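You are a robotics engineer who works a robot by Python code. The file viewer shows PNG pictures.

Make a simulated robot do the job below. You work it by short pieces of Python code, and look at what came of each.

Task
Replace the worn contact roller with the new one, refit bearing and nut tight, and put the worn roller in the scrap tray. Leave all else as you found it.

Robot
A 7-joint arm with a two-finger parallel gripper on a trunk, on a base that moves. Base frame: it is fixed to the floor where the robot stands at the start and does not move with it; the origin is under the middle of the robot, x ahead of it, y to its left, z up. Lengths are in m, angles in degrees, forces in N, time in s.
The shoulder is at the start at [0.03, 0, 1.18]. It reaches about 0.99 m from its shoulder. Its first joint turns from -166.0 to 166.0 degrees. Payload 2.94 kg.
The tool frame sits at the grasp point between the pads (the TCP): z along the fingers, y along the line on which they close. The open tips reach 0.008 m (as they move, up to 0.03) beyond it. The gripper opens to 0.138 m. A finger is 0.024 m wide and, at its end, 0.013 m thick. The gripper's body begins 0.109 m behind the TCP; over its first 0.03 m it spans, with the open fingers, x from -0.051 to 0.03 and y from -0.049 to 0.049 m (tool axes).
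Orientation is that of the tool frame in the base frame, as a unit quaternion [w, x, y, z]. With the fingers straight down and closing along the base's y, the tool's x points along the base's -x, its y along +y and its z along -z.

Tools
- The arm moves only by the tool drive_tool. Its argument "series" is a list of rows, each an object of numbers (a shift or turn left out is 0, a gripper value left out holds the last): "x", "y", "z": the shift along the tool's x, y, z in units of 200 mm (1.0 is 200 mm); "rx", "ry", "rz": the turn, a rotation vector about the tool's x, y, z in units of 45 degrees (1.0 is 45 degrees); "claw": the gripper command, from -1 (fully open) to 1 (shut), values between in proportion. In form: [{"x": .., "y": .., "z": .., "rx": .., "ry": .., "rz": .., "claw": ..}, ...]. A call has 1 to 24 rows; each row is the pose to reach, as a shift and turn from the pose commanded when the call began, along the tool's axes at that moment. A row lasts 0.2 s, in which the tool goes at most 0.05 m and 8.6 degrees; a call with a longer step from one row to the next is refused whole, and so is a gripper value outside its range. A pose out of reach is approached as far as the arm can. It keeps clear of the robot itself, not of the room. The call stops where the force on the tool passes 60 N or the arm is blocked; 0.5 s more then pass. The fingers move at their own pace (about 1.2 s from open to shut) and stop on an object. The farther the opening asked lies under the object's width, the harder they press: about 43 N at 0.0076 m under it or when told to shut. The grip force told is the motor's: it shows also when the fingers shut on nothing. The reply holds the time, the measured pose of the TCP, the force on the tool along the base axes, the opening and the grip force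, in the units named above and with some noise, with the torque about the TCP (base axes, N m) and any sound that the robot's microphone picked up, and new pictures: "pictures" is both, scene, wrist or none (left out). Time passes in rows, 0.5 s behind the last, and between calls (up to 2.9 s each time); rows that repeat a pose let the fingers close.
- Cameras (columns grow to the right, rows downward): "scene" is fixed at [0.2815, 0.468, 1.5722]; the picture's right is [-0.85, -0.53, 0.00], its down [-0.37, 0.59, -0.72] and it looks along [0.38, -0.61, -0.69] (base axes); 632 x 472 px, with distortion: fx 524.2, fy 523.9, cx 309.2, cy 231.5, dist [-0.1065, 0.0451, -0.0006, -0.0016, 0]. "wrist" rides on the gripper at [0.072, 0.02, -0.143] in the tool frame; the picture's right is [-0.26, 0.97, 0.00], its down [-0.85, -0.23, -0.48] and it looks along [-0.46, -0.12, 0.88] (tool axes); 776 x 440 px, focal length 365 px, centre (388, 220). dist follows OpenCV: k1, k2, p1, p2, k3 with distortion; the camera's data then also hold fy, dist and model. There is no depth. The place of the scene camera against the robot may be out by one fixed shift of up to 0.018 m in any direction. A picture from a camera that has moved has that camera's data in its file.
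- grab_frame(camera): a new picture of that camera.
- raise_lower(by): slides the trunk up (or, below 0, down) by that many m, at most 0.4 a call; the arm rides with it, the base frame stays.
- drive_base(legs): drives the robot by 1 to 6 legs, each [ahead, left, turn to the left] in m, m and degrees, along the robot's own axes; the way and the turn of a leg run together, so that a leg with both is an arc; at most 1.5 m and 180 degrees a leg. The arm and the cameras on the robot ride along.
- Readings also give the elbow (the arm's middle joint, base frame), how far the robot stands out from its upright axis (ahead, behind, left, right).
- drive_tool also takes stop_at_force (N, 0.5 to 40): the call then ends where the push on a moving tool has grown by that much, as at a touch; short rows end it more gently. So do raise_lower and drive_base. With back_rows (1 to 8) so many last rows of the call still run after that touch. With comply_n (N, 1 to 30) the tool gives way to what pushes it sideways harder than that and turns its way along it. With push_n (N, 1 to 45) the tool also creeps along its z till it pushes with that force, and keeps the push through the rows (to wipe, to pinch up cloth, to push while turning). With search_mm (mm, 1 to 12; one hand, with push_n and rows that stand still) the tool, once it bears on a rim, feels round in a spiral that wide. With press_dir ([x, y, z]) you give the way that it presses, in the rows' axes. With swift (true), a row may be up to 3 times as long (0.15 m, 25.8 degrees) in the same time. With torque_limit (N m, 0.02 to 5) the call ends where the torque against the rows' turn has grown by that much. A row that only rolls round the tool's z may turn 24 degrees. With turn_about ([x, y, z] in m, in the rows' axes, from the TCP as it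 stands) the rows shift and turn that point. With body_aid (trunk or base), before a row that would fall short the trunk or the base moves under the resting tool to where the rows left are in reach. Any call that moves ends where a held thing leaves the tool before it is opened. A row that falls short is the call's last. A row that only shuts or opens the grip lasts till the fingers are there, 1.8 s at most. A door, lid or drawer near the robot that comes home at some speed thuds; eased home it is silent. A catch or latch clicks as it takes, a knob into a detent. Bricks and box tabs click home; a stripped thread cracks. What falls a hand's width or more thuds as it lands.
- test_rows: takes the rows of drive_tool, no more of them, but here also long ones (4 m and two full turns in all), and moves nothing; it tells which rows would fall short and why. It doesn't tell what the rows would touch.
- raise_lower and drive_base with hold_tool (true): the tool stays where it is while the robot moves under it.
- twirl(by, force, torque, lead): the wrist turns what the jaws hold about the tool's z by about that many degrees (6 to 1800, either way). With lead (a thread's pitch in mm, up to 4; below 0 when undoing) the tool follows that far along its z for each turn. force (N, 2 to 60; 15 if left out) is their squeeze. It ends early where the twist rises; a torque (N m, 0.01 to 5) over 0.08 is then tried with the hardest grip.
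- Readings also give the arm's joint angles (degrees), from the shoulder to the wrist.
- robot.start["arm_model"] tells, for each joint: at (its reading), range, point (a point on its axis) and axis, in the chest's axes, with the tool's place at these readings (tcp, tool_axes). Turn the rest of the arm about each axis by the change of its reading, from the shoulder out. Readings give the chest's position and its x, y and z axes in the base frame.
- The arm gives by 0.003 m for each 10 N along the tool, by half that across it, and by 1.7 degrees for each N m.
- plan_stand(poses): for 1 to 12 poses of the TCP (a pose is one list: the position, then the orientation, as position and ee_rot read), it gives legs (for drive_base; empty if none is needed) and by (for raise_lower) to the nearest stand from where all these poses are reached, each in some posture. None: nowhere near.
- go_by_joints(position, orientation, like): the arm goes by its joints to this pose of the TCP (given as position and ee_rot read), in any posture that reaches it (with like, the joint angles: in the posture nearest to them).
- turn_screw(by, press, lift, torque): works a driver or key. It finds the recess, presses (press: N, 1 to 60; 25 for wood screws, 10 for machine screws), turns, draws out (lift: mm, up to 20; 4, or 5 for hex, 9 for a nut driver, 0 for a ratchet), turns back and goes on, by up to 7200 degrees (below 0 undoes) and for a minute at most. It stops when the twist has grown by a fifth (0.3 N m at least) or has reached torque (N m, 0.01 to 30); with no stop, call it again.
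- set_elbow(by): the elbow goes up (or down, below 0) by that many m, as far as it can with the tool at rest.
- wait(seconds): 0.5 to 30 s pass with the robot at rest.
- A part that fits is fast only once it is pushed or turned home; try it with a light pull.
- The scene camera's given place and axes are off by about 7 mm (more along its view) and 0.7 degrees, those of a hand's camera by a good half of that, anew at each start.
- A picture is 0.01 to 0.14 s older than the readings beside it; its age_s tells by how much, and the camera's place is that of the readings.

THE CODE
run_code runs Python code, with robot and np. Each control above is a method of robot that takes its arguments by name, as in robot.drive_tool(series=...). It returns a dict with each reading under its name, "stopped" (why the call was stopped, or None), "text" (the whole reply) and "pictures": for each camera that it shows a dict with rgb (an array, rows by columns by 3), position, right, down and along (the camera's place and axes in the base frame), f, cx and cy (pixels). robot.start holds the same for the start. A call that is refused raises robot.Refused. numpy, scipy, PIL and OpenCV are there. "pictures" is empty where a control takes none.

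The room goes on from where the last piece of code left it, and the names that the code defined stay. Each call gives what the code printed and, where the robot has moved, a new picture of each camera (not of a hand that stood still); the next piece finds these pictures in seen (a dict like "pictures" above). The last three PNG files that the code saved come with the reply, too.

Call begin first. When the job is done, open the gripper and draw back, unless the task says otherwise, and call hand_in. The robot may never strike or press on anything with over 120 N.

Request:
begin()

```text
The code runs in /workdir/runs/start0.
time_s: 0.0
position: [0.3904, -0.1886, 1.1011]
ee_rot: [0.0, 0.0, 1.0, -0.001]
wrist_force: [0.2, -0.4, -0.7]
moment: [-0.01, 0.05, -0.01]
grip_width: 0.1381
finger_force: 0.0
joint angles: [19.7, 9.3, -8.8, 113.0, 1.7, 57.9, -29.3]
elbow: [0.1142, -0.0358, 1.5303]
trunk travel left (down, up): [-0.4, 0.054]
robot x, y, heading: [0.0039, 0.0018, 0.0]
stands out: [0.44, 0.283, 0.283, 0.283]
chest position: [0.0012, -0.0002, 1.1805]
chest axes: [[1.0, 0.0, 0.0], [0.0, 1.0, 0.0], [0.0, 0.0, 1.0]]
at 0 s; pictures: scene, wrist
```

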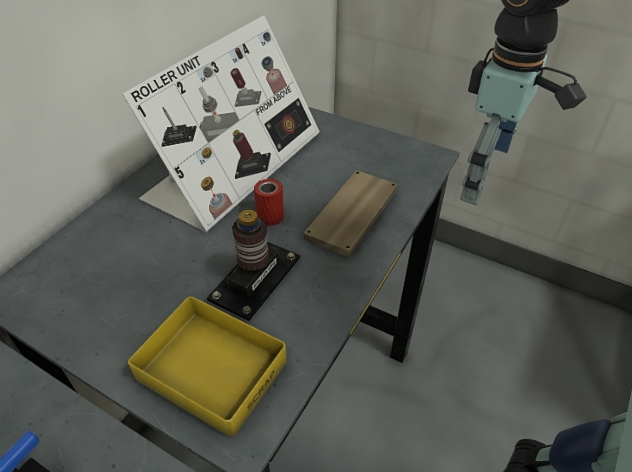

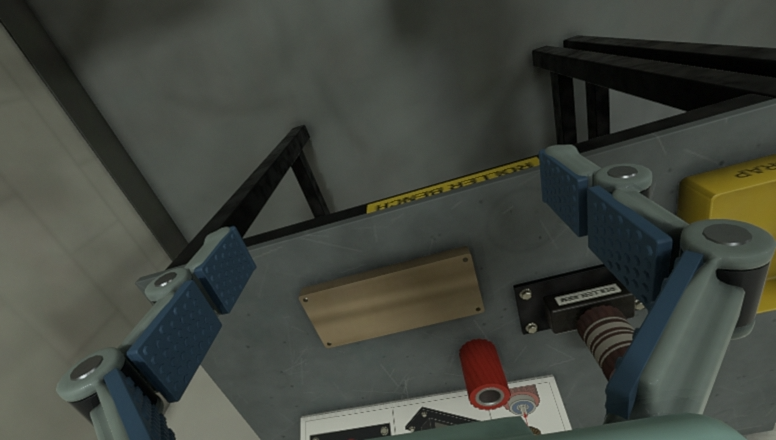

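```python
from PIL import Image
import cv2
st=robot.start
print({k:v for k,v in st.items() if k not in('pictures',)})
for k,p in st['pictures'].items():
    print(k,{a:b for a,b in p.items() if a!='rgb'})
im=st['pictures']['scene']['rgb']
Image.fromarray(im[0:250,110:340]).resize((1150,1250),Image.LANCZOS).save('a.png')
Image.fromarray(im[160:330,190:410]).resize((1320,1020),Image.LANCZOS).save('b.png')
```

```text
{'stopped': None, 'text': 'time_s: 0.0\nposition: [0.3904, -0.1886, 1.1011]\nee_rot: [0.0, 0.0, 1.0, -0.001]\nwrist_force: [0.2, -0.4, -0.7]\nmoment: [-0.01, 0.05, -0.01]\ngrip_width: 0.1381\nfinger_force: 0.0\njoint angles: [19.7, 9.3, -8.8, 113.0, 1.7, 57.9, -29.3]\nelbow: [0.1142, -0.0358, 1.5303]\ntrunk travel left (down, up): [-0.4, 0.054]\nrobot x, y, heading: [0.0039, 0.0018, 0.0]\nstands out: [0.44, 0.283, 0.283, 0.283]\nchest position: [0.0012, -0.0002, 1.1805]\nchest axes: [[1.0, 0.0, 0.0], [0.0, 1.0, 0.0], [0.0, 0.0, 1.0]]', 'time_s': 0.0, 'position': [0.3904, -0.1886, 1.1011], 'ee_rot': [0.0, 0.0, 1.0, -0.001], 'wrist_force': [0.2, -0.4, -0.7], 'moment': [-0.01, 0.05, -0.01], 'grip_width': 0.1381, 'finger_force': 0.0, 'joint angles': [19.7, 9.3, -8.8, 113.0, 1.7, 57.9, -29.3], 'elbow': [0.1142, -0.0358, 1.5303], 'trunk travel left (down, up)': [-0.4, 0.054], 'robot x, y, heading': [0.0039, 0.0018, 0.0], 'stands out': [0.44, 0.283, 0.283, 0.283], 'chest position': [0.0012, -0.0002, 1.1805], 'chest axes': [[1.0, 0.0, 0.0], [0.0, 1.0, 0.0], [0.0, 0.0, 1.0]], 'arm_model': {'at': [19.74, 9.26, -8.83, 112.95, 1.67, 57.91, -29.35], 'range': [[-164.0, 164.0], [-84.0, 118.0], [-147.0, 147.0], [2.0, 147.0], [-164.0, 164.0], [-115.0, 115.0], [-172.0, 172.0]], 'point': [[0.03, 0.0, -0.14], [0.03, 0.0, 0.0], [0.0464, -0.0059, 0.1066], [0.1142, -0.0358, 0.3499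], [0.2132, -0.0903, 0.3193], [0.3889, -0.1891, 0.1929], [0.3889, -0.1891, 0.1229]], 'axis': [[0.0, 0.0, -1.0], [0.3377, 0.9412, 0.0], [0.1515, -0.0544, 0.987], [0.4764, 0.8789, -0.0247], [0.7384, -0.4152, -0.5314], [0.4901, 0.8717, 0.0], [0.0, 0.0, -1.0]], 'slides': [False, False, False, False, False, False, False], 'tcp': [0.3889, -0.1891, -0.0791], 'tool_axes': [[-1.0, 0.0, 0.0], [0.0, 1.0, 0.0], [0.0, 0.0, -1.0]]}}
scene {'position': array([0.2815, 0.468 , 1.5722]), 'right': array([-0.8453, -0.5343,  0.    ]), 'down': array([-0.3708,  0.5865, -0.7201]), 'along': array([ 0.3848, -0.6087, -0.6939]), 'f': 524.2, 'cx': 309.2, 'cy': 231.5, 'fy': 523.9, 'dist': array([-0.1065,  0.0451, -0.0006, -0.0016,  0.    ]), 'model': 'radial', 'age_s': 0.044}
wrist {'position': array([ 0.3143, -0.168 ,  1.2436]), 'right': array([2.626e-01, 9.649e-01, 5.000e-04]), 'down': array([ 0.8483, -0.2311,  0.4765]), 'along': array([ 0.4599, -0.1246, -0.8792]), 'f': 365.3, 'cx': 388.0, 'cy': 220.0, 'age_s': 0.034}
at 0 s; pictures: a.png, b.png
```

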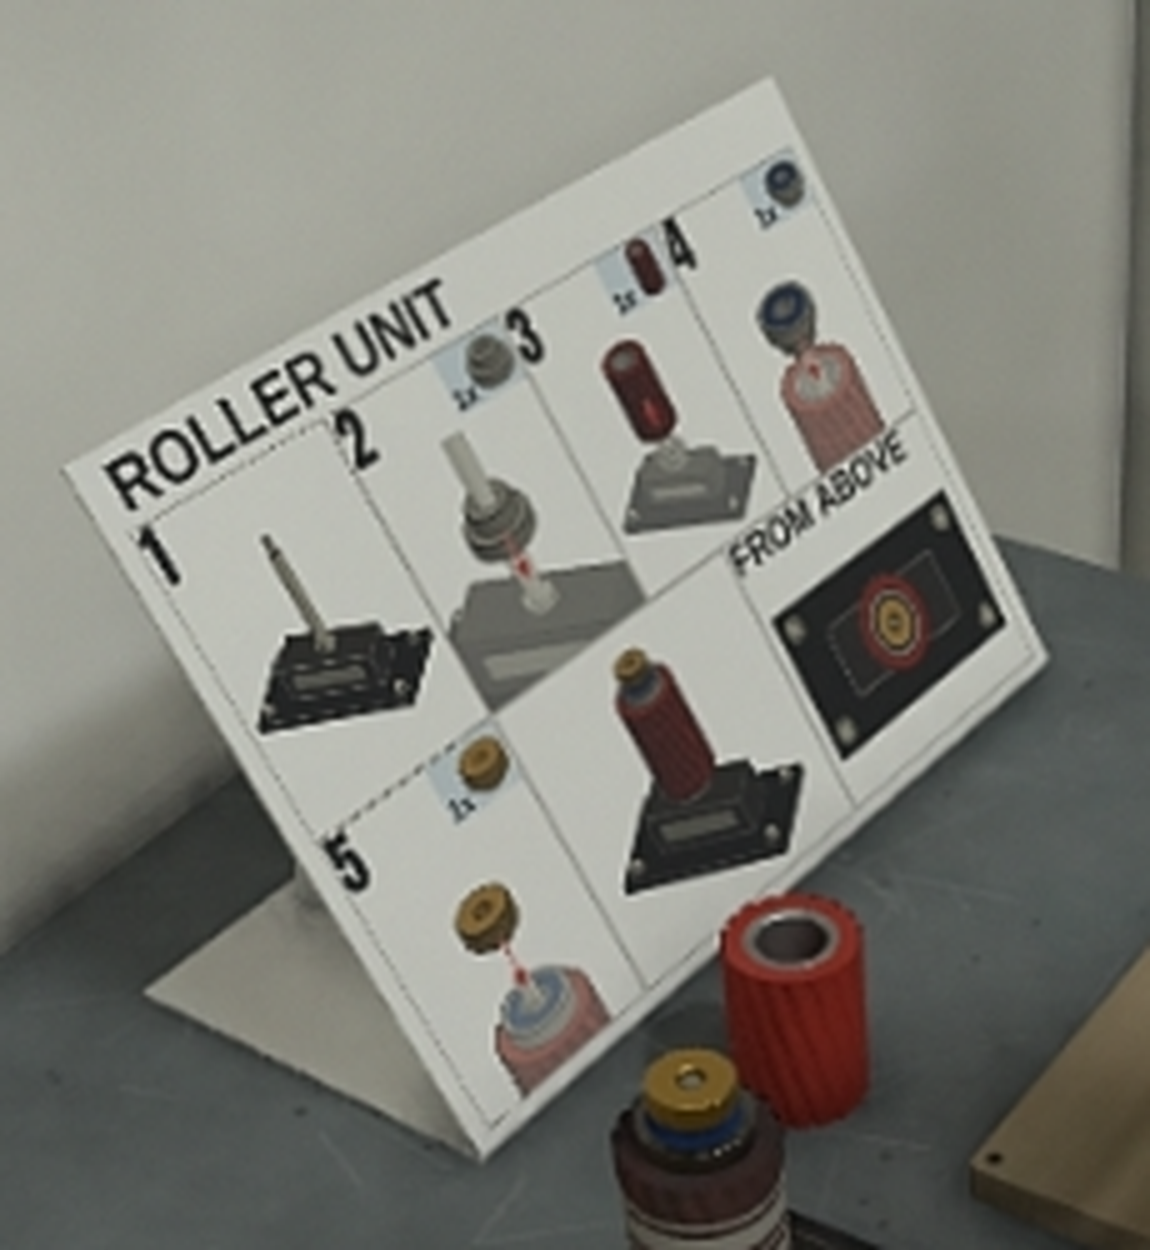

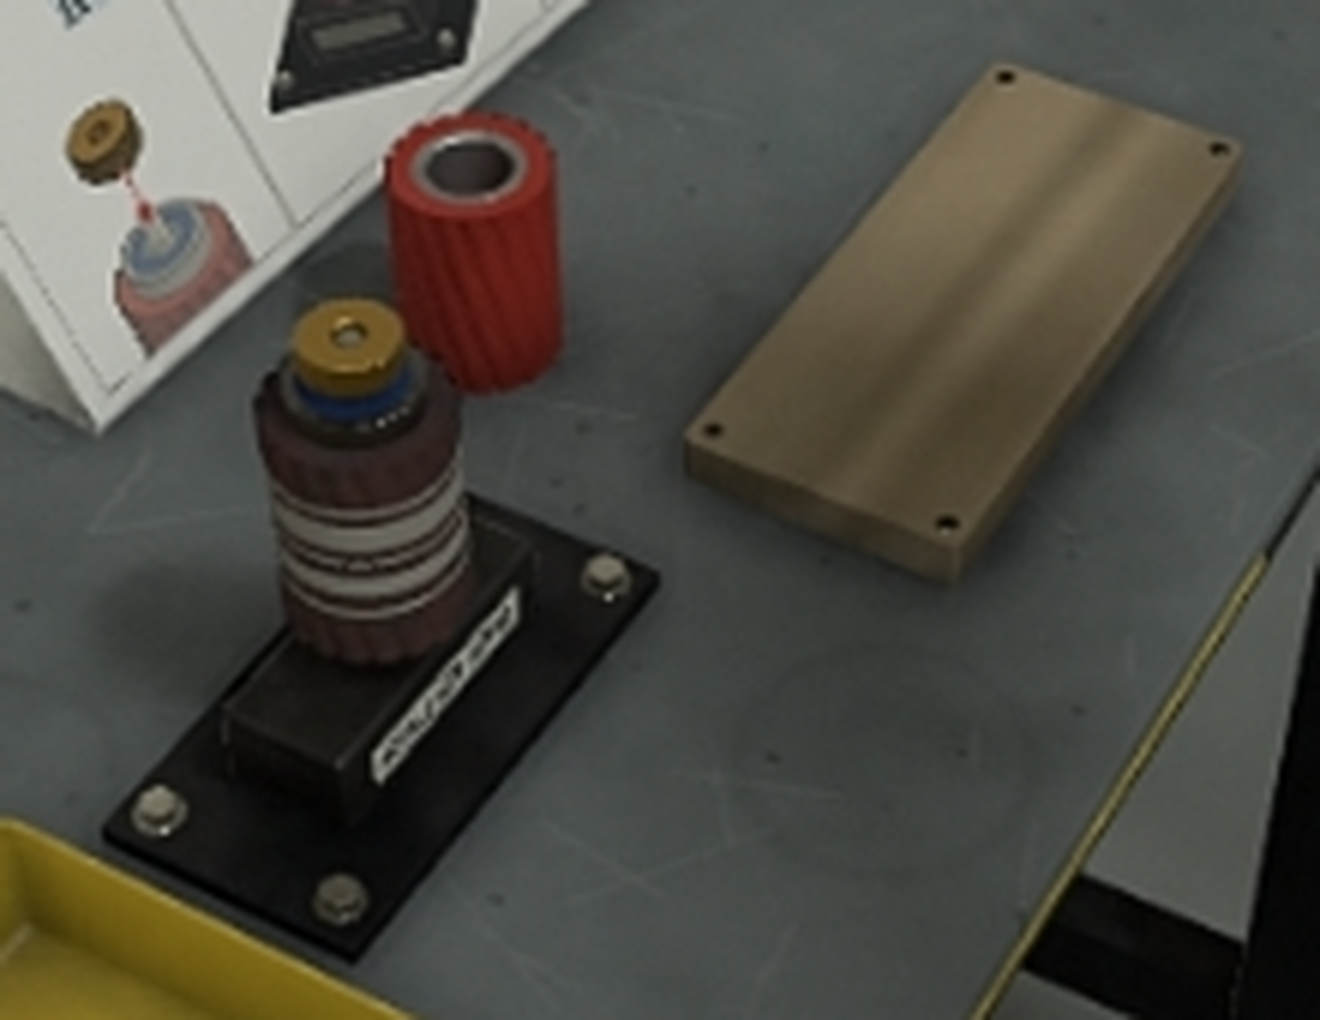

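```python
from scipy.spatial.transform import Rotation as Rot
np.set_printoptions(precision=4,suppress=True)
def ray(p,u,v):
    if 'dist' in p and p.get('dist') is not None:
        K=np.array([[p['f'],0,p['cx']],[0,p.get('fy',p['f']),p['cy']],[0,0,1]])
        x,y=cv2.undistortPoints(np.array([[[u,v]]],float),K,np.array(p['dist'],float))[0,0]
    else:
        x,y=(u-p['cx'])/p['f'],(v-p['cy'])/p['f']
    d=np.array(p['along'])+x*np.array(p['right'])+y*np.array(p['down'])
    return np.array(p['position']),d/np.linalg.norm(d)
def proj(p,X):
    X=np.atleast_2d(X)-np.array(p['position'])
    c=np.stack([X@p['right'],X@p['down'],X@p['along']],1)
    if 'dist' in p and p.get('dist') is not None:
        K=np.array([[p['f'],0,p['cx']],[0,p.get('fy',p['f']),p['cy']],[0,0,1]])
        return cv2.projectPoints(c,np.zeros(3),np.zeros(3),K,np.array(p['dist'],float))[0][:,0]
    return np.stack([p['cx']+p['f']*c[:,0]/c[:,2],p['cy']+p['f']*c[:,1]/c[:,2]],1)
def tri(obs):
    A=np.zeros((3,3));b=np.zeros(3);rs=[ray(*o) for o in obs]
    for o,d in rs:
        M=np.eye(3)-np.outer(d,d);A+=M;b+=M@o
    X=np.linalg.solve(A,b)
    return X,[round(float(np.linalg.norm(np.cross(X-o,d))),4) for o,d in rs]
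def onz(p,u,v,z):
    o,d=ray(p,u,v);return o+d*(z-o[2])/d[2]
S0=st['pictures']['scene'];W0=st['pictures']['wrist']
print('new top',tri([(S0,268.5,187.5),(W0,490,396)]))
print('board holes')
for a,b in [((357.5,173),(328,343)),((393,185),(305,299)),((308.8,231.5),(478,309)),((347.8,247.3),(465,259))]:
    print(tri([(S0,*a),(W0,*b)]))
print('bolt',tri([(S0,291,256),(W0,526,294)]))
for z in (0.85,0.9,0.95): print(onz(S0,248.3,215.5,z))
```

```text
new top (array([ 0.7659, -0.1524,  0.9335]), [0.0012, 0.0012])
board holes
(array([ 0.6766, -0.3542,  0.8742]), [0.0011, 0.0011])
(array([ 0.5916, -0.3549,  0.877 ]), [0.0014, 0.0014])
(array([ 0.6669, -0.1409,  0.8768]), [0.0008, 0.0008])
(array([ 0.5834, -0.1442,  0.8767]), [0.0006, 0.0006])
bolt (array([ 0.6647, -0.0756,  0.869 ]), [0.0003, 0.0003])
[ 0.813  -0.1388  0.85  ]
[ 0.7762 -0.0968  0.9   ]
[ 0.7394 -0.0547  0.95  ]
at 0 s; pictures: none, as the robot has not moved
```

```python
for n,uv in dict(cardL=(206,232),cardR=(320,132),trayA=(190,297),trayB=(286,343),trayC=(232,425),trayD=(128,362)).items():
    print(n,onz(S0,*uv,0.857 if n[0]=='c' else 0.90))
last=st
def q2R(q): return Rot.from_quat([q[1],q[2],q[3],q[0]])
def R2q(R): x,y,z,w=R.as_quat(); return [w,x,y,z]
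DOWN=Rot.from_matrix(np.diag([-1.,1,-1]))
def Rdown(yaw=0,pitch=0): return Rot.from_euler('z',yaw,degrees=True)*Rot.from_euler('y',pitch,degrees=True)*DOWN
def cur(): return np.array(last['position']),q2R(last['ee_rot'])
def show(r):
    print('t',r['time_s'],'pos',r['position'],'q',r['ee_rot'],'F',r['wrist_force'],'M',r['moment'],'w',r['grip_width'],'gf',r['finger_force'],'stop',r['stopped'])
def do(fn,quiet=False,**k):
    global last
    r=getattr(robot,fn)(**k)
    if 'position' in r: last=r
    if not quiet: show(r)
    return r
def rows_to(P,R=None,step=0.04,astep=7,claw=None,p0=None,R0=None):
    if p0 is None: p0,R0=cur()
    if R is None: R=R0
    d=R0.inv().apply(np.array(P)-p0); rv=np.degrees((R0.inv()*R).as_rotvec())
    n=max(1,int(np.ceil(np.linalg.norm(d)/step)),int(np.ceil(np.linalg.norm(rv)/astep)))
    rows=[]
    for i in range(1,n+1):
        s=i/n
        row=dict(x=d[0]*s/.2,y=d[1]*s/.2,z=d[2]*s/.2,rx=rv[0]*s/45,ry=rv[1]*s/45,rz=rv[2]*s/45)
        row={a:float(b) for a,b in row.items()}
        if claw is not None: row['claw']=claw
        rows.append(row)
    return rows
def move(P,R=None,step=0.03,astep=6,claw=None,quiet=False,**k):
    P=np.array(P,float)
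    for it in range(6):
        rows=rows_to(P,R,step,astep,claw)
        more=len(rows)>23
        rows=rows[:23]; 
        if 'stop_at_force' not in k: rows=rows+[rows[-1]]
        r=do('drive_tool',quiet=quiet or more,series=rows,**k)
        if r['stopped'] or not more: break
    return r
def snap(c='wrist'):
    return robot.grab_frame(camera=c)['pictures'][c]
def crop(p,box,s,name):
    x0,y0,x1,y1=[int(a) for a in box]
    Image.fromarray(p['rgb']).crop((x0,y0,x1,y1)).resize((int((x1-x0)*s),int((y1-y0)*s)),Image.BICUBIC).save(name)
print(robot.test_rows(series=rows_to([0.72,-0.03,0.97],Rdown(),step=1))['text'])
r=move([0.60,-0.05,1.10],Rdown())
print(r['text'])
```

```text
cardL [ 0.8492 -0.0495  0.857 ]
cardR [ 0.8442 -0.4719  0.857 ]
trayA [0.7369 0.1144 0.9   ]
trayB [0.5534 0.1037 0.9   ]
trayC [0.5407 0.2529 0.9   ]
trayD [0.7323 0.2594 0.9   ]
every row is in reach
t 2.4 pos [0.5974, -0.0527, 1.0984] q [-0.001, 0.0, 1.0, -0.001] F [0.6, 0.2, 0.0] M [0.02, -0.01, -0.02] w 0.1381 gf 0.1 stop None
time_s: 2.4
position: [0.5974, -0.0527, 1.0984]
ee_rot: [-0.001, 0.0, 1.0, -0.001]
wrist_force: [0.6, 0.2, 0.0]
moment: [0.02, -0.01, -0.02]
grip_width: 0.1381
finger_force: 0.1
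joint angles: [3.9, 34.2, -2.3, 75.8, 1.3, 70.1, -6.2]
elbow: [0.2602, -0.0176, 1.4599]
joints allow a turn about the tool's z of: [210.0, -200.0]
trunk travel left (down, up): [-0.4, 0.054]
robot x, y, heading: [0.0039, 0.0018, 0.0]
stands out: [0.649, 0.283, 0.283, 0.283]
chest position: [0.0009, -0.0002, 1.1805]
chest axes: [[1.0, 0.0, 0.0003], [0.0, 1.0, 0.0], [-0.0003, 0.0, 1.0]]
at 2 s; pictures: scene, wrist
```

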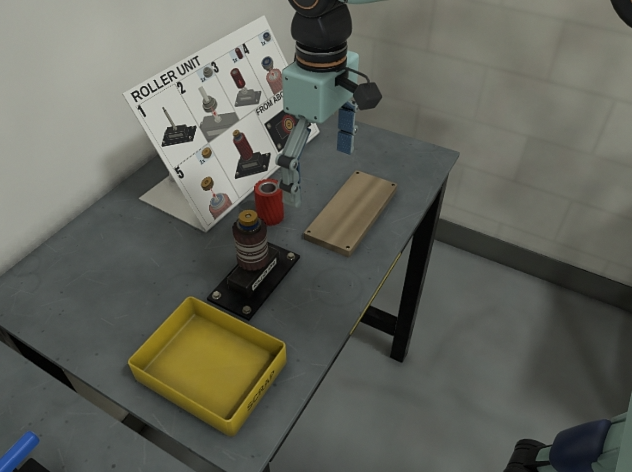

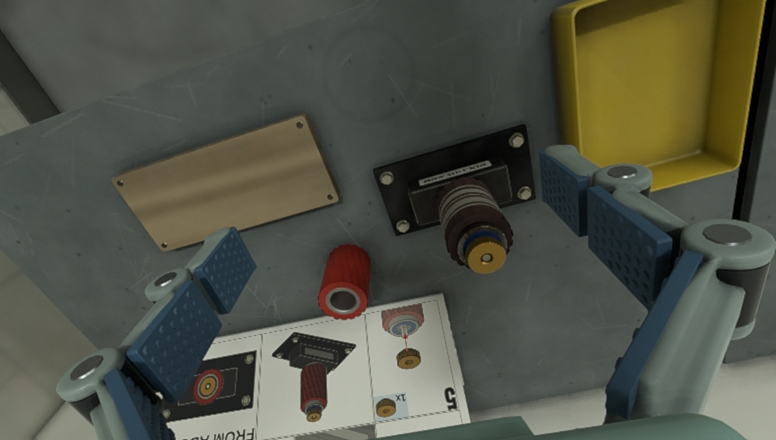

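```python
for i in range(3): do('wait',seconds=0.5)
W1=snap()
print({a:b for a,b in W1.items() if a!='rgb'})
print(tri([(S0,248.3,215.5),(W1,487,257.5)]))
print(tri([(W0,490,396),(W1,343,300)]))
print(tri([(W0,465,259),(W1,299.5,124.5)]),tri([(W0,478,309),(W1,329.5,197.5)]),tri([(W0,305,299),(W1,120,183)]),tri([(W0,328,343),(W1,164.5,245)]))
crop(W1,(300,110,560,330),5,'a.png')
```

```text
t 2.9 pos [0.5974, -0.0528, 1.0983] q [0.0, 0.0, 1.0, -0.001] F [-0.3, 0.4, -0.3] M [0.0, 0.0, 0.01] w 0.1381 gf 0.0 stop None
t 3.4 pos [0.5973, -0.0528, 1.0983] q [0.0, 0.0, 1.0, -0.001] F [0.1, -0.5, -0.2] M [-0.03, 0.03, 0.0] w 0.1381 gf 0.0 stop None
t 3.9 pos [0.5973, -0.0528, 1.0983] q [0.0, 0.0, 1.0, -0.001] F [-0.1, -0.4, -0.4] M [-0.01, 0.01, 0.03] w 0.1381 gf 0.2 stop None
{'position': array([ 0.5246, -0.0332,  1.2416]), 'right': array([0.2629, 0.9648, 0.    ]), 'down': array([ 0.8491, -0.2314,  0.4749]), 'along': array([ 0.4581, -0.1249, -0.8801]), 'f': 365.3, 'cx': 388.0, 'cy': 220.0, 'age_s': 0.042}
(array([ 0.6937, -0.0022,  1.0128]), [0.0005, 0.0005])
(array([ 0.7711, -0.1518,  0.9287]), [0.0001, 0.0001])
(array([ 0.5885, -0.1437,  0.869 ]), [0.0002, 0.0002]) (array([ 0.6725, -0.1408,  0.8705]), [0.0007, 0.0007]) (array([ 0.5966, -0.3585,  0.8683]), [0.0001, 0.0001]) (array([ 0.6819, -0.3567,  0.867 ]), [0.0004, 0.0004])
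at 4 s; pictures: scene, wrist, a.png
```

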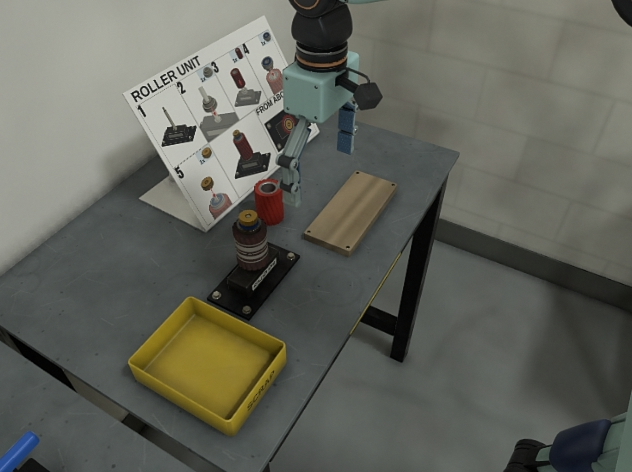

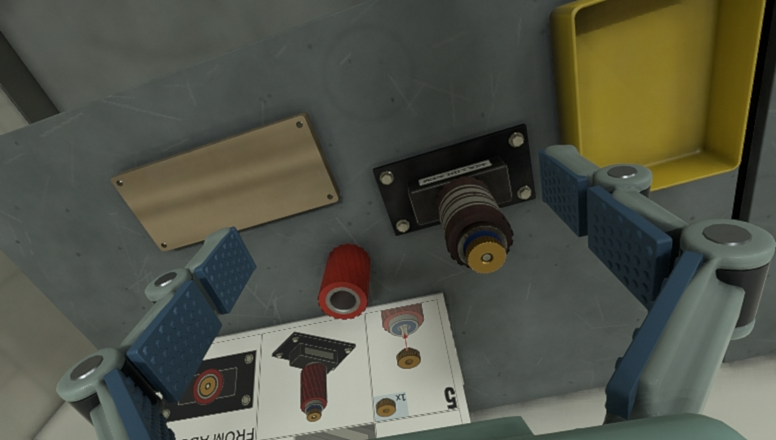

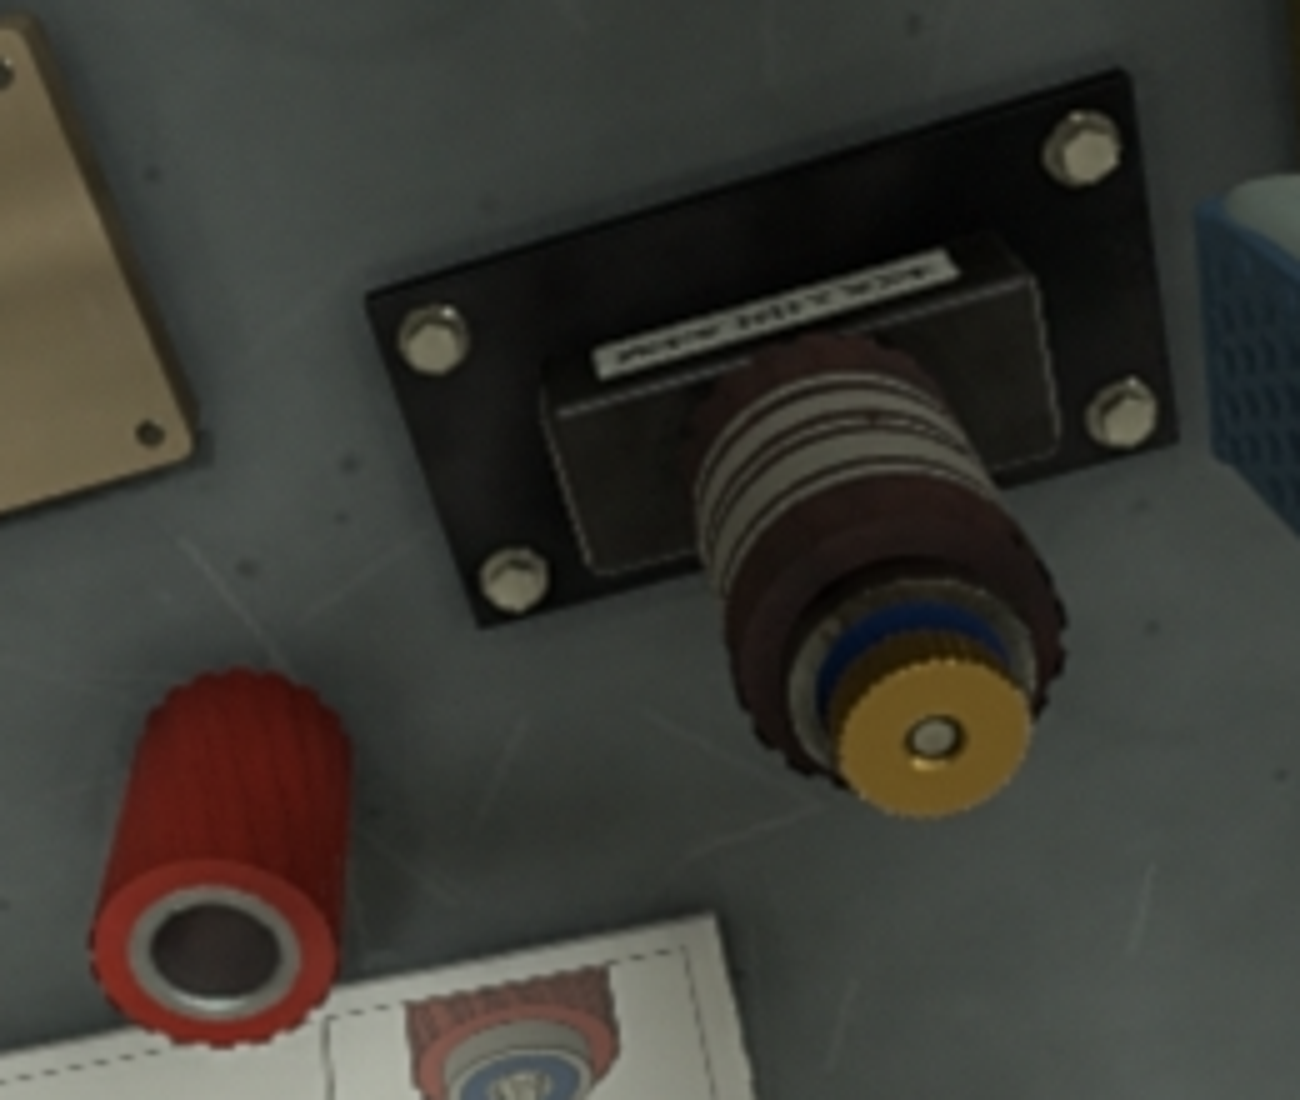

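```python
views=[]
def view():
    do('wait',seconds=0.5,quiet=True)
    p=snap(); p['tool']=cur(); views.append(p); return p
view()
for P,yaw in [([0.695,-0.002,1.07],0),([0.695,-0.002,1.07],60),([0.695,-0.002,1.07],120),([0.695,-0.002,1.07],-60),([0.695,-0.002,1.07],-120)]:
    if yaw==-60: move(P,Rdown(30),quiet=True)
    r=move(P,Rdown(yaw)); view()
print(r['text'])
def mosaic(ims,name,cols=2):
    h,w=ims[0].shape[:2]; rows=(len(ims)+cols-1)//cols
    M=np.zeros((h*rows,w*cols,3),np.uint8)
    for i,a in enumerate(ims): M[i//cols*h:(i//cols+1)*h,i%cols*w:(i%cols+1)*w]=a
    Image.fromarray(M).save(name)
mosaic([v['rgb'] for v in views],'a.png')
```

```text
t 5.9 pos [0.6934, 0.0004, 1.069] q [-0.001, 0.0, 1.0, 0.002] F [-0.2, -0.1, -0.4] M [0.01, 0.05, 0.0] w 0.1381 gf 0.0 stop None
t 8.9 pos [0.6966, -0.0024, 1.0728] q [0.001, -0.501, 0.866, 0.0] F [0.0, -0.8, -0.8] M [0.03, 0.02, 0.03] w 0.1381 gf 0.1 stop None
t 11.8 pos [0.6955, -0.002, 1.0692] q [-0.001, 0.866, -0.499, 0.0] F [-0.1, -0.6, -0.5] M [0.0, 0.0, 0.01] w 0.1381 gf 0.0 stop None
t 19.6 pos [0.6954, -0.0014, 1.0681] q [0.001, 0.501, 0.866, -0.002] F [-0.5, -0.8, 0.1] M [-0.01, -0.03, 0.02] w 0.1381 gf 0.1 stop None
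t 22.4 pos [0.6934, -0.0019, 1.0702] q [-0.002, 0.866, 0.5, 0.001] F [-0.2, -0.3, 0.4] M [-0.03, 0.0, 0.01] w 0.1381 gf 0.0 stop None
time_s: 22.4
position: [0.6934, -0.0019, 1.0702]
ee_rot: [-0.002, 0.866, 0.5, 0.001]
wrist_force: [-0.2, -0.3, 0.4]
moment: [-0.03, 0.0, 0.01]
grip_width: 0.1381
finger_force: 0.0
joint angles: [-7.4, 55.8, -20.6, 43.7, 17.4, 82.7, 113.2]
elbow: [0.3442, 0.0292, 1.356]
joints allow a turn about the tool's z of: [60.0, -300.0]
trunk travel left (down, up): [-0.4, 0.054]
robot x, y, heading: [0.0039, 0.0018, 0.0]
stands out: [0.778, 0.283, 0.283, 0.283]
chest position: [0.0011, -0.0001, 1.1805]
chest axes: [[1.0, 0.0, 0.0001], [0.0, 1.0, -0.0001], [-0.0001, 0.0001, 1.0]]
at 23 s; pictures: scene, wrist, a.png
```

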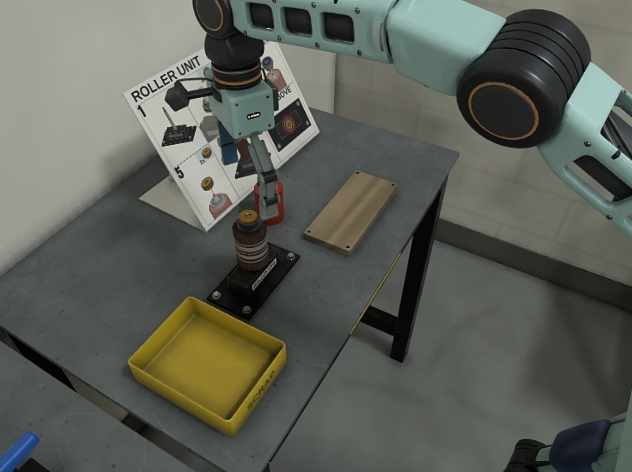

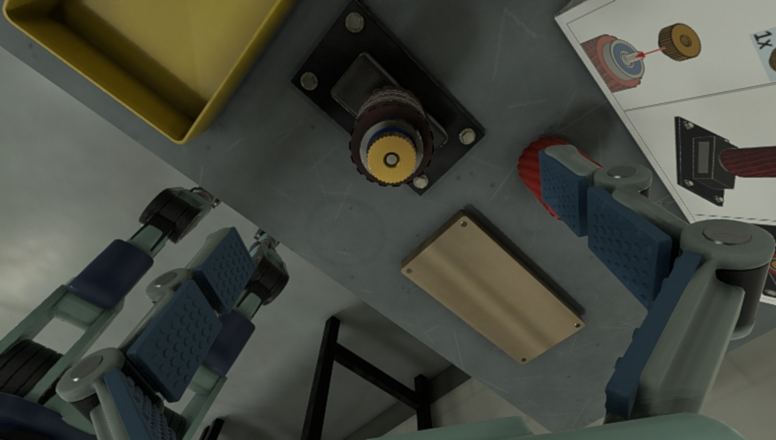

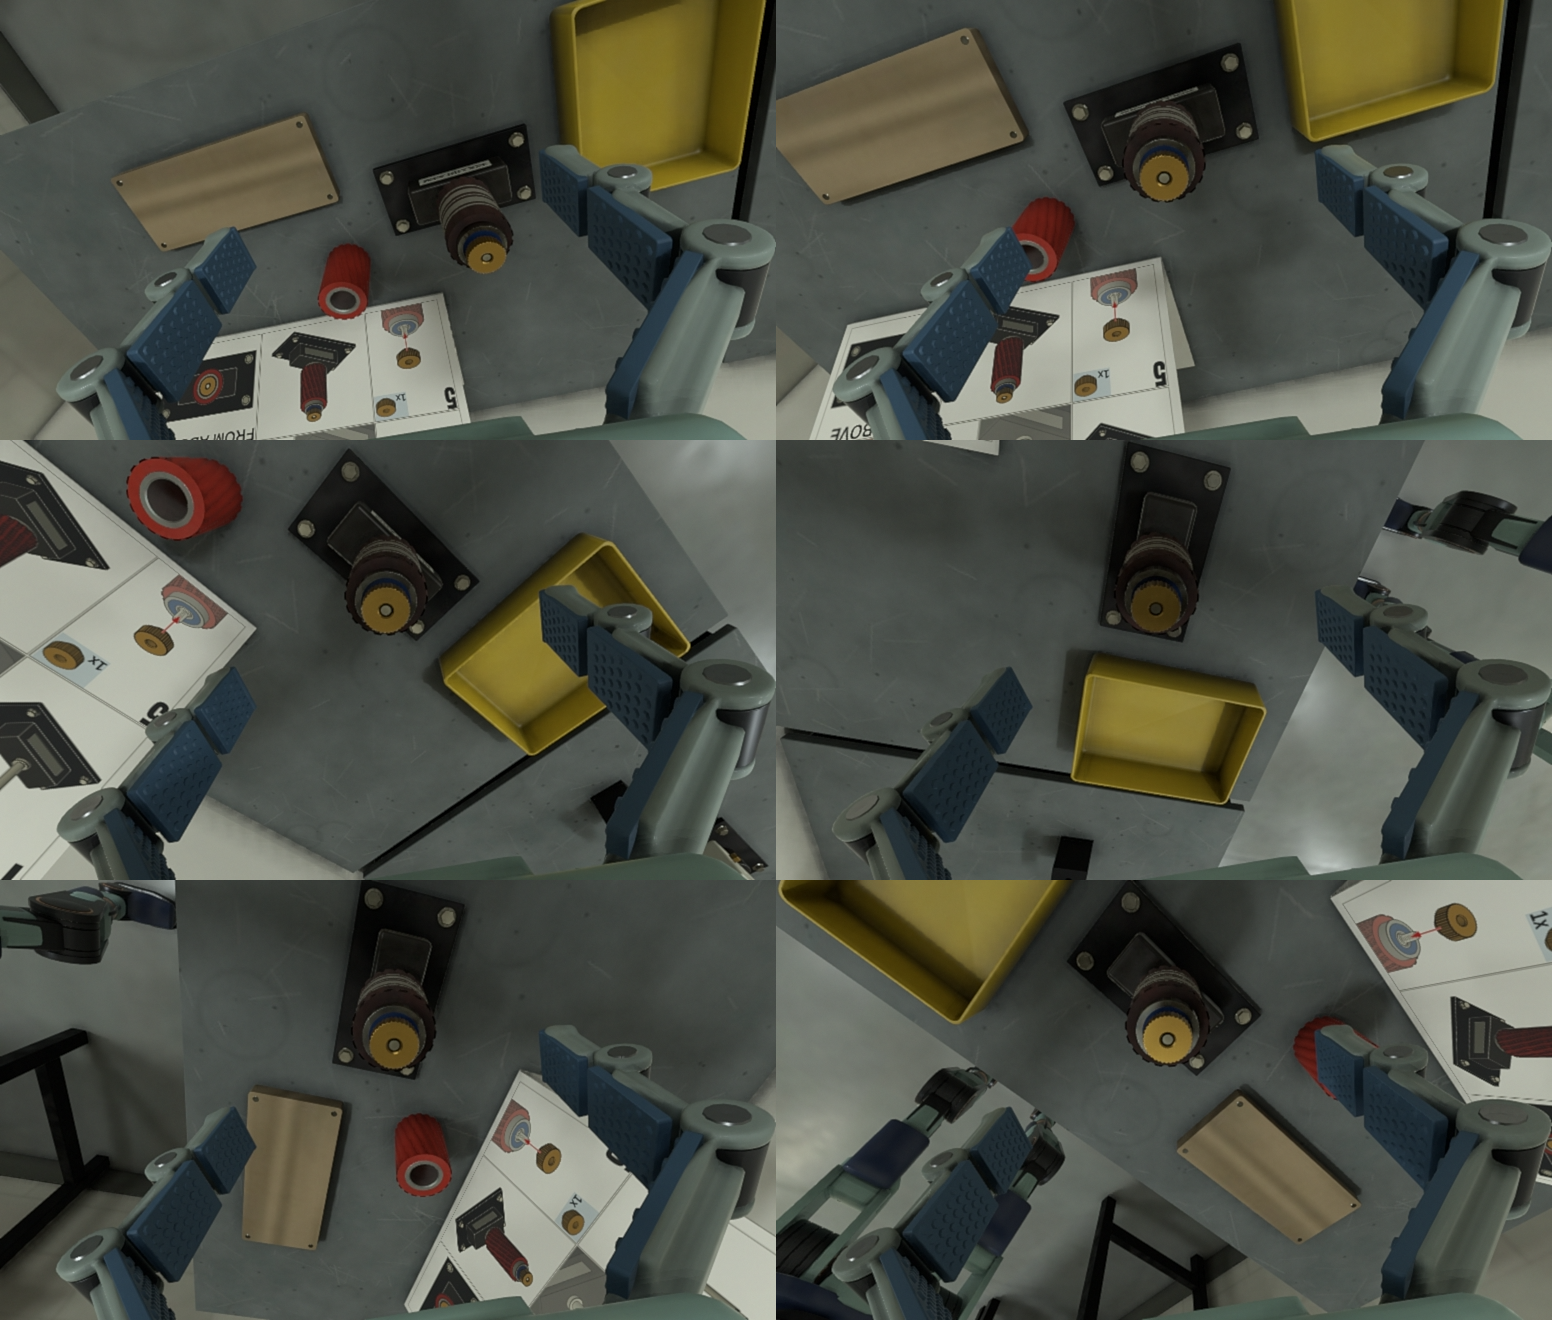

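```python
from scipy.optimize import least_squares
from scipy import ndimage as ndi
def subpix_contour(score,mask,thr):
    cs,_=cv2.findContours(mask.astype(np.uint8),cv2.RETR_EXTERNAL,cv2.CHAIN_APPROX_NONE)
    return max(cs,key=len)[:,0,:]
def blob(p,uv,rad,dark=False):
    g=p['rgb'].astype(float).mean(2); u,v=uv
    for it in range(4):
        yy,xx=np.mgrid[:g.shape[0],:g.shape[1]]
        m=(xx-u)**2+(yy-v)**2<=rad**2
        a=g[m]; a=-a if dark else a
        lo,hi=np.percentile(a,20),a.max()
        w=np.clip((a-(lo+0.45*(hi-lo)))/(0.25*(hi-lo)),0,1)
        u,v=(xx[m]*w).sum()/w.sum(),(yy[m]*w).sum()/w.sum()
    return u,v
obs={ # name: {view:(u,v)}
'nut':{0:(487,257.5),1:(388,178),2:(386,169),3:(380,168),4:(394,165),5:(391,159)},
'b1':{0:(386.5,178),1:(303,112),2:(350,30),3:(437,41),4:(345,176)},
'b2':{0:(403,226),1:(328,174),2:(305,88),3:(364,21),4:(408,190),5:(467,136)},
'b3':{0:(517,140),1:(454,62),2:(463,142),4:(374,18),5:(309,81)},
'b4':{0:(524.5,193),1:(469,132),2:(416,188),3:(337,178),4:(447,37),5:(355,22)},
'h1':{0:(299.5,124.5),1:(189,40),4:(256,219),5:(409,271)},
'h2':{0:(329.5,197.5),1:(238,134),4:(339,231),5:(464,224)},
'h3':{0:(120,183),4:(250,356),5:(524,357)},
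'h4':{0:(164.5,245),1:(49,196),4:(310,366),5:(576,325)},
}
tiles=[]
for n,d in obs.items():
    row=[]
    for i in range(6):
        if i in d:
            if n[0]=='h': d[i]=blob(views[i],d[i],4.5,True)
            elif n[0]=='b': d[i]=blob(views[i],d[i],9)
            u,v=d[i]
            M=np.array([[6,0,-(u*6-72)],[0,6,-(v*6-72)]],float)
            t=cv2.warpAffine(views[i]['rgb'],M,(144,144),flags=cv2.INTER_CUBIC)
            t=np.clip(t*1.6,0,255).astype(np.uint8)
            cv2.drawMarker(t,(72,72),(255,0,0),cv2.MARKER_CROSS,10,1)
        else: t=np.zeros((144,144,3),np.uint8)
        tiles.append(t)
mosaic(tiles,'a.png',6)
```

```text
at 23 s; pictures: a.png
```

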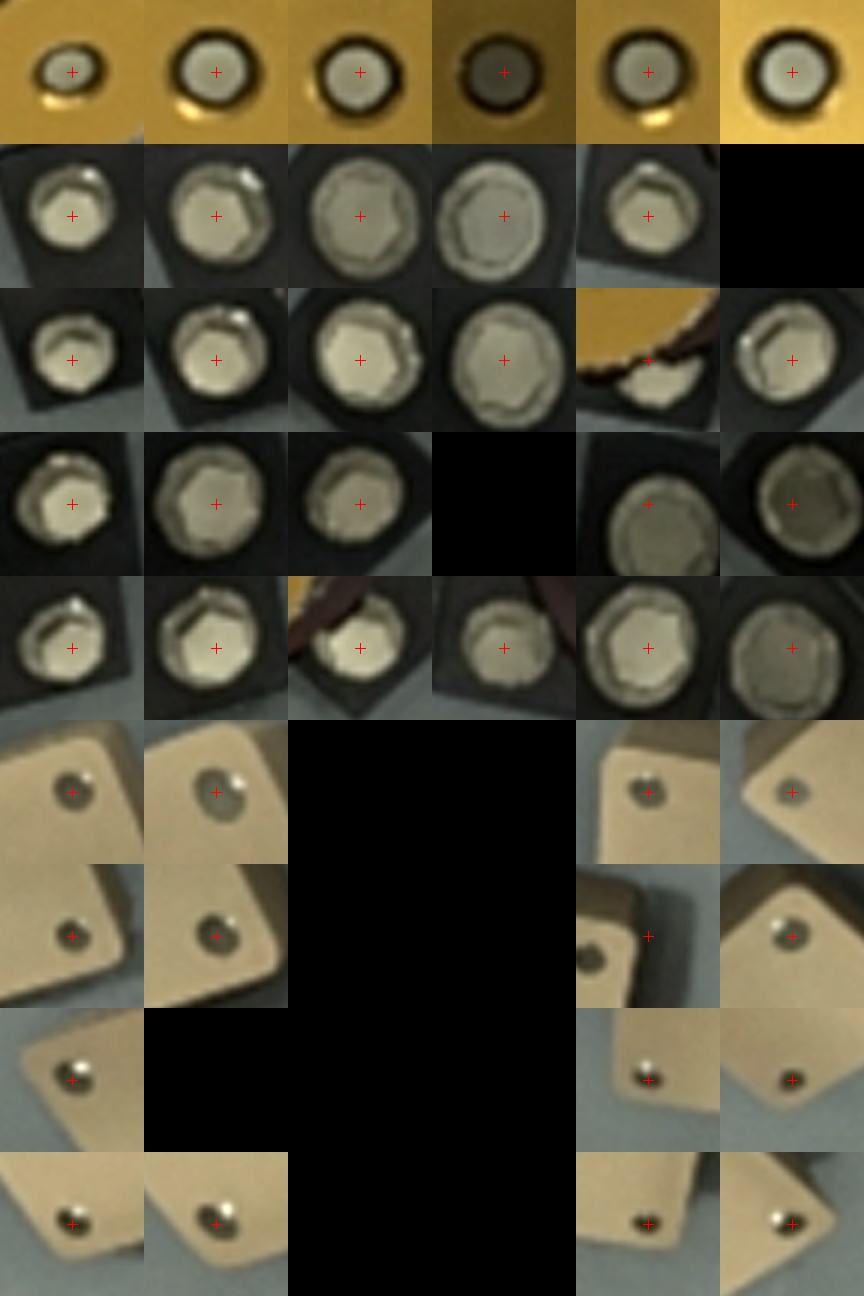

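```python
def adj(n,i,dx,dy): u,v=obs[n][i]; obs[n][i]=(u+dx/6,v+dy/6)
adj('nut',0,-3,-3);adj('nut',1,-1,-1);adj('nut',2,-3,5);adj('nut',3,-3,3);adj('nut',4,0,0);adj('nut',5,0,1)
adj('b1',3,-15,6);adj('b3',4,13,35);adj('b3',5,15,2);adj('b4',5,-10,12);del obs['b2'][4];adj('b4',3,-3,3)
obs['h2'][4]=blob(views[4],(obs['h2'][4][0]-58/6,obs['h2'][4][1]+22/6),4,True)
def corr(p,c):
    Rc=np.stack([p['right'],p['down'],p['along']],1)
    U,_,Vt=np.linalg.svd(Rc);Rc=U@Vt
    Rn=Rc@Rot.from_rotvec(c[:3]).as_matrix()
    q=dict(p);q['position']=np.array(p['position'])+Rc@c[3:6]
    q['right'],q['down'],q['along']=Rn.T
    if len(c)>6: q['f']=p['f']*(1+c[6])
    return q
names=list(obs)
def fit(usef):
    X0=np.array([tri([(views[i],*uv) for i,uv in obs[n].items()])[0] for n in names])
    def res(x):
        c=x[:7].copy();X=x[7:].reshape(-1,3);r=[]
        vs=[corr(v,c) for v in views]
        for n,Xn in zip(names,X):
            for i,uv in obs[n].items(): r+=list((proj(vs[i],Xn)[0]-uv)*(2 if n=='nut' else 1))
        r+=list(c[:3]/0.007*0.5)+list(c[3:6]/0.004*0.5)+[c[6]/(0.02 if usef else 1e-5)]
        return np.array(r)
    s=least_squares(res,np.r_[np.zeros(7),X0.ravel()],loss='soft_l1')
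    print('rms',np.sqrt(np.mean(s.fun**2)),'rot',np.degrees(s.x[:3]),'t',s.x[3:7])
    for n,X in zip(names,s.x[7:].reshape(-1,3)): print(n,X)
    print(s.fun[:12]/2)
    return s
s=fit(True);s=fit(False);CAL=s.x[:6]
```

```text
rms 1.132224681180316 rot [0.2845 0.0628 0.2175] t [ 0.0016  0.0004 -0.0062  0.0149]
nut [0.6992 0.0008 1.0055]
b1 [ 0.6697 -0.0729  0.8619]
b2 [ 0.7347 -0.0711  0.8609]
b3 [0.6644 0.0721 0.8635]
b4 [0.7295 0.0747 0.8623]
h1 [ 0.5866 -0.1413  0.8688]
h2 [ 0.6708 -0.1384  0.8691]
h3 [ 0.5943 -0.356   0.8679]
h4 [ 0.6789 -0.3526  0.8678]
[-0.0669  0.0937 -3.3337  0.7731  2.0314  0.0108 -0.0764 -0.4719  0.6001
 -0.7239 -0.4984  0.2308]
rms 1.1438333788383097 rot [ 0.212  -0.0017  0.2223] t [ 0.0019  0.0017 -0.005   0.    ]
nut [0.6992 0.0008 1.0091]
b1 [ 0.6697 -0.073   0.8652]
b2 [ 0.7348 -0.0712  0.8644]
b3 [0.6644 0.0723 0.8669]
b4 [0.7296 0.0748 0.8659]
h1 [ 0.5862 -0.1415  0.8727]
h2 [ 0.6707 -0.1389  0.8724]
h3 [ 0.5938 -0.357   0.8725]
h4 [ 0.6787 -0.3546  0.8712]
[ 0.0083  0.1588 -3.4348  0.7649  1.9751 -0.0715 -0.1227 -0.5367  0.5001
 -0.7133 -0.5763  0.2135]
at 23 s; pictures: none, as the robot has not moved
```

```python
def nutc(p):
    a=p['rgb'].astype(float)
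    sc=(a[...,0]-a[...,2])/(a.sum(2)+30)
    g=(a[...,1]-a[...,2])/(a.sum(2)+30)
    m=(g>0.12)&(sc>0.15)
    lab,n=ndi.label(m)
    best=None
    for i in range(1,n+1):
        mm=lab==i
        if 500<mm.sum()<9000:
            mm=ndi.binary_fill_holes(mm);c=ndi.center_of_mass(mm)
            d=np.hypot(c[1]-388,c[0]-190)
            if best is None or d<best[0]: best=(d,c[1],c[0],mm.sum())
    return np.array(best[1:])
move([0.699,0.001,1.07],Rdown(0))
p=view();print('ref',last['position'],nutc(p))
for d in [(0.03,0,0),(-0.03,0,0),(0,0.03,0),(0,-0.03,0),(0,0,-0.03)]:
    a=dict(x=d[0]/.2,y=d[1]/.2,z=d[2]/.2)
    do('drive_tool',series=[a,a],quiet=True);p=view();print('  out',d,last['position'],last['ee_rot'],nutc(p))
    a={k:-v for k,v in a.items()}
    do('drive_tool',series=[a,a],quiet=True);p=view();print('back',last['position'],last['ee_rot'],nutc(p),p['position'])
```

```text
t 27.2 pos [0.6997, -0.0005, 1.0707] q [-0.002, 0.001, 1.0, -0.002] F [-0.4, -0.7, -0.5] M [0.03, 0.02, 0.03] w 0.1381 gf 0.1 stop None
ref [0.6996, -0.0004, 1.0706] [ 386.3646  165.3239 1843.    ]
  out (0.03, 0, 0) [0.6701, 0.002, 1.0725] [-0.002, 0.002, 1.0, -0.001] [ 395.9489  208.0341 1584.    ]
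back [0.6986, 0.0008, 1.0737] [-0.002, 0.002, 1.0, -0.001] [ 385.1579  167.2807 1824.    ] [0.6272 0.0217 1.2161]
  out (-0.03, 0, 0) [0.7236, 0.0007, 1.0707] [0.001, 0.002, 1.0, -0.001] [ 373.4206  127.622  2021.    ]
back [0.6913, 0.0003, 1.0717] [-0.002, 0.003, 1.0, -0.001] [ 390.6608  177.0967 1769.    ] [0.6197 0.021  1.2143]
  out (0, 0.03, 0) [0.6938, 0.0305, 1.0716] [-0.002, 0.003, 1.0, -0.001] [ 342.17    186.2106 1724.    ]
back [0.697, 0.003, 1.0699] [-0.002, 0.003, 1.0, -0.001] [ 384.4455  173.1698 1843.    ] [0.6239 0.0227 1.2136]
  out (0, -0.03, 0) [0.6954, -0.0272, 1.0701] [-0.002, 0.003, 1.0, -0.001] [ 432.5433  161.8474 1881.    ]
back [0.6939, 0.0022, 1.0704] [-0.002, 0.003, 1.0, -0.001] [ 385.6447  176.8046 1807.    ] [0.6211 0.0235 1.2131]
  out (0, 0, -0.03) [0.6933, 0.0028, 1.0995] [-0.002, 0.003, 1.0, -0.001] [ 387.0602  161.3399 1462.    ]
back [0.6931, 0.004, 1.0711] [-0.002, 0.003, 1.0, -0.001] [ 385.6773  176.9575 1763.    ] [0.6217 0.0238 1.2146]
at 41 s; pictures: scene, wrist
```

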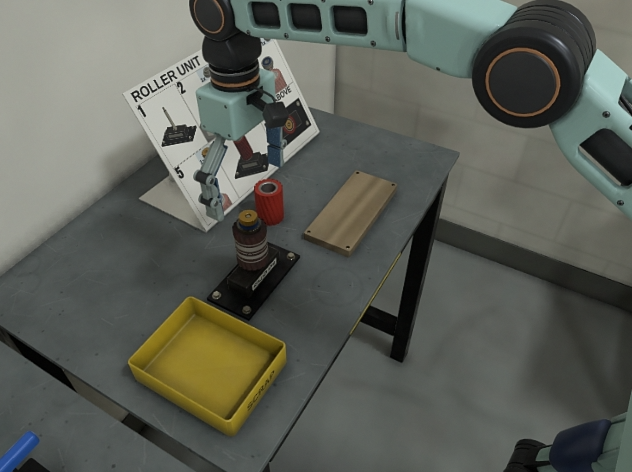

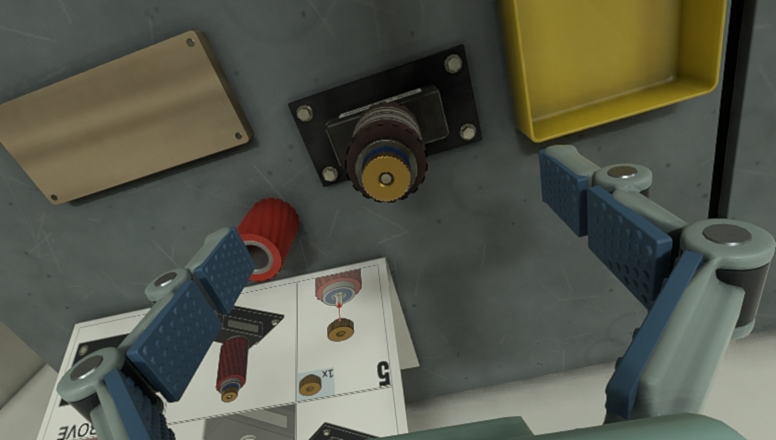

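```python
def shaftc(p,uv=None):
    if uv is None: uv=nutc(p)[:2]+[0,2]
    return blob(p,uv,6.5)
for i,p in enumerate(views):
    try:
        uv=shaftc(p) if i>5 else obs['nut'][i]
        print(i,p['tool'][0],np.degrees((p['tool'][1]*DOWN.inv()).as_rotvec()).round(2),np.round(uv,1),onz(corr(p,CAL),*uv,1.009))
    except Exception as e: print(i,e)
print(last['text'])
```

```text
0 [ 0.5973 -0.0528  1.0983] [-0.11  0.    0.  ] [486.5 257. ] [0.6991 0.0008 1.009 ]
1 [0.6933 0.0002 1.0694] [0.23 0.   0.  ] [387.8 177.8] [0.6993 0.0029 1.009 ]
2 [ 0.6965 -0.0019  1.0732] [ 0.   -0.12 60.1 ] [385.5 169.8] [0.7001 0.     1.009 ]
3 [ 0.6956 -0.0022  1.069 ] [ -0.14  -0.28 120.15] [379.5 168.5] [0.699  0.0012 1.009 ]
4 [ 0.6957 -0.0019  1.0682] [ -0.24  -0.12 -60.1 ] [394. 165.] [0.699  0.0002 1.009 ]
5 [ 0.6935 -0.0021  1.07  ] [   0.14    0.42 -119.74] [391.  159.2] [0.6995 0.0006 1.009 ]
6 [ 0.6996 -0.0004  1.0706] [-0.11  0.23 -0.23] [386.3 166.2] [0.6988 0.0024 1.009 ]
7 [0.6701 0.002  1.0725] [-0.11  0.23 -0.23] [395.6 210.1] [0.6993 0.0014 1.009 ]
8 [0.6986 0.0008 1.0737] [-0.11  0.23 -0.23] [385.2 168.1] [0.7009 0.0015 1.009 ]
9 [0.7236 0.0007 1.0707] [-0.11 -0.11 -0.23] [373.3 128.7] [0.7018 0.0026 1.009 ]
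10 [0.6913 0.0003 1.0717] [-0.11  0.23 -0.34] [390.6 178.2] [0.6992 0.0019 1.009 ]
11 [0.6938 0.0305 1.0716] [-0.11  0.23 -0.34] [342.  187.6] [0.7011 0.0009 1.009 ]
12 [0.697  0.003  1.0699] [-0.11  0.23 -0.34] [384.3 174.1] [0.7001 0.0007 1.009 ]
13 [ 0.6954 -0.0272  1.0701] [-0.11  0.23 -0.34] [432.7 163.1] [0.7007 0.0019 1.009 ]
14 [0.6939 0.0022 1.0704] [-0.11  0.23 -0.34] [385.6 177.9] [0.6995 0.0014 1.009 ]
15 [0.6933 0.0028 1.0995] [-0.11  0.23 -0.34] [384.6 165.1] [ 0.7009 -0.0013  1.009 ]
16 [0.6931 0.004  1.0711] [-0.11  0.23 -0.34] [385.6 178.2] [0.7012 0.0016 1.009 ]
time_s: 40.6
position: [0.6931, 0.004, 1.0711]
ee_rot: [-0.002, 0.003, 1.0, -0.001]
wrist_force: [0.6, -0.2, -0.6]
mean force: [0.39, 0.53, -0.37]
moment: [0.0, -0.04, -0.01]
grip_width: 0.1381
finger_force: 0.1
joint angles: [-0.8, 54.4, -1.3, 44.2, 0.9, 81.6, 0.1]
elbow: [0.3441, 0.0043, 1.3634]
trunk travel left (down, up): [-0.4, 0.054]
robot x, y, heading: [0.0039, 0.0018, 0.0]
stands out: [0.745, 0.283, 0.283, 0.283]
chest position: [0.0012, -0.0002, 1.1805]
chest axes: [[1.0, 0.0, 0.0], [0.0, 1.0, 0.0], [0.0, 0.0, 1.0]]
at 41 s; pictures: none, as the robot has not moved
```

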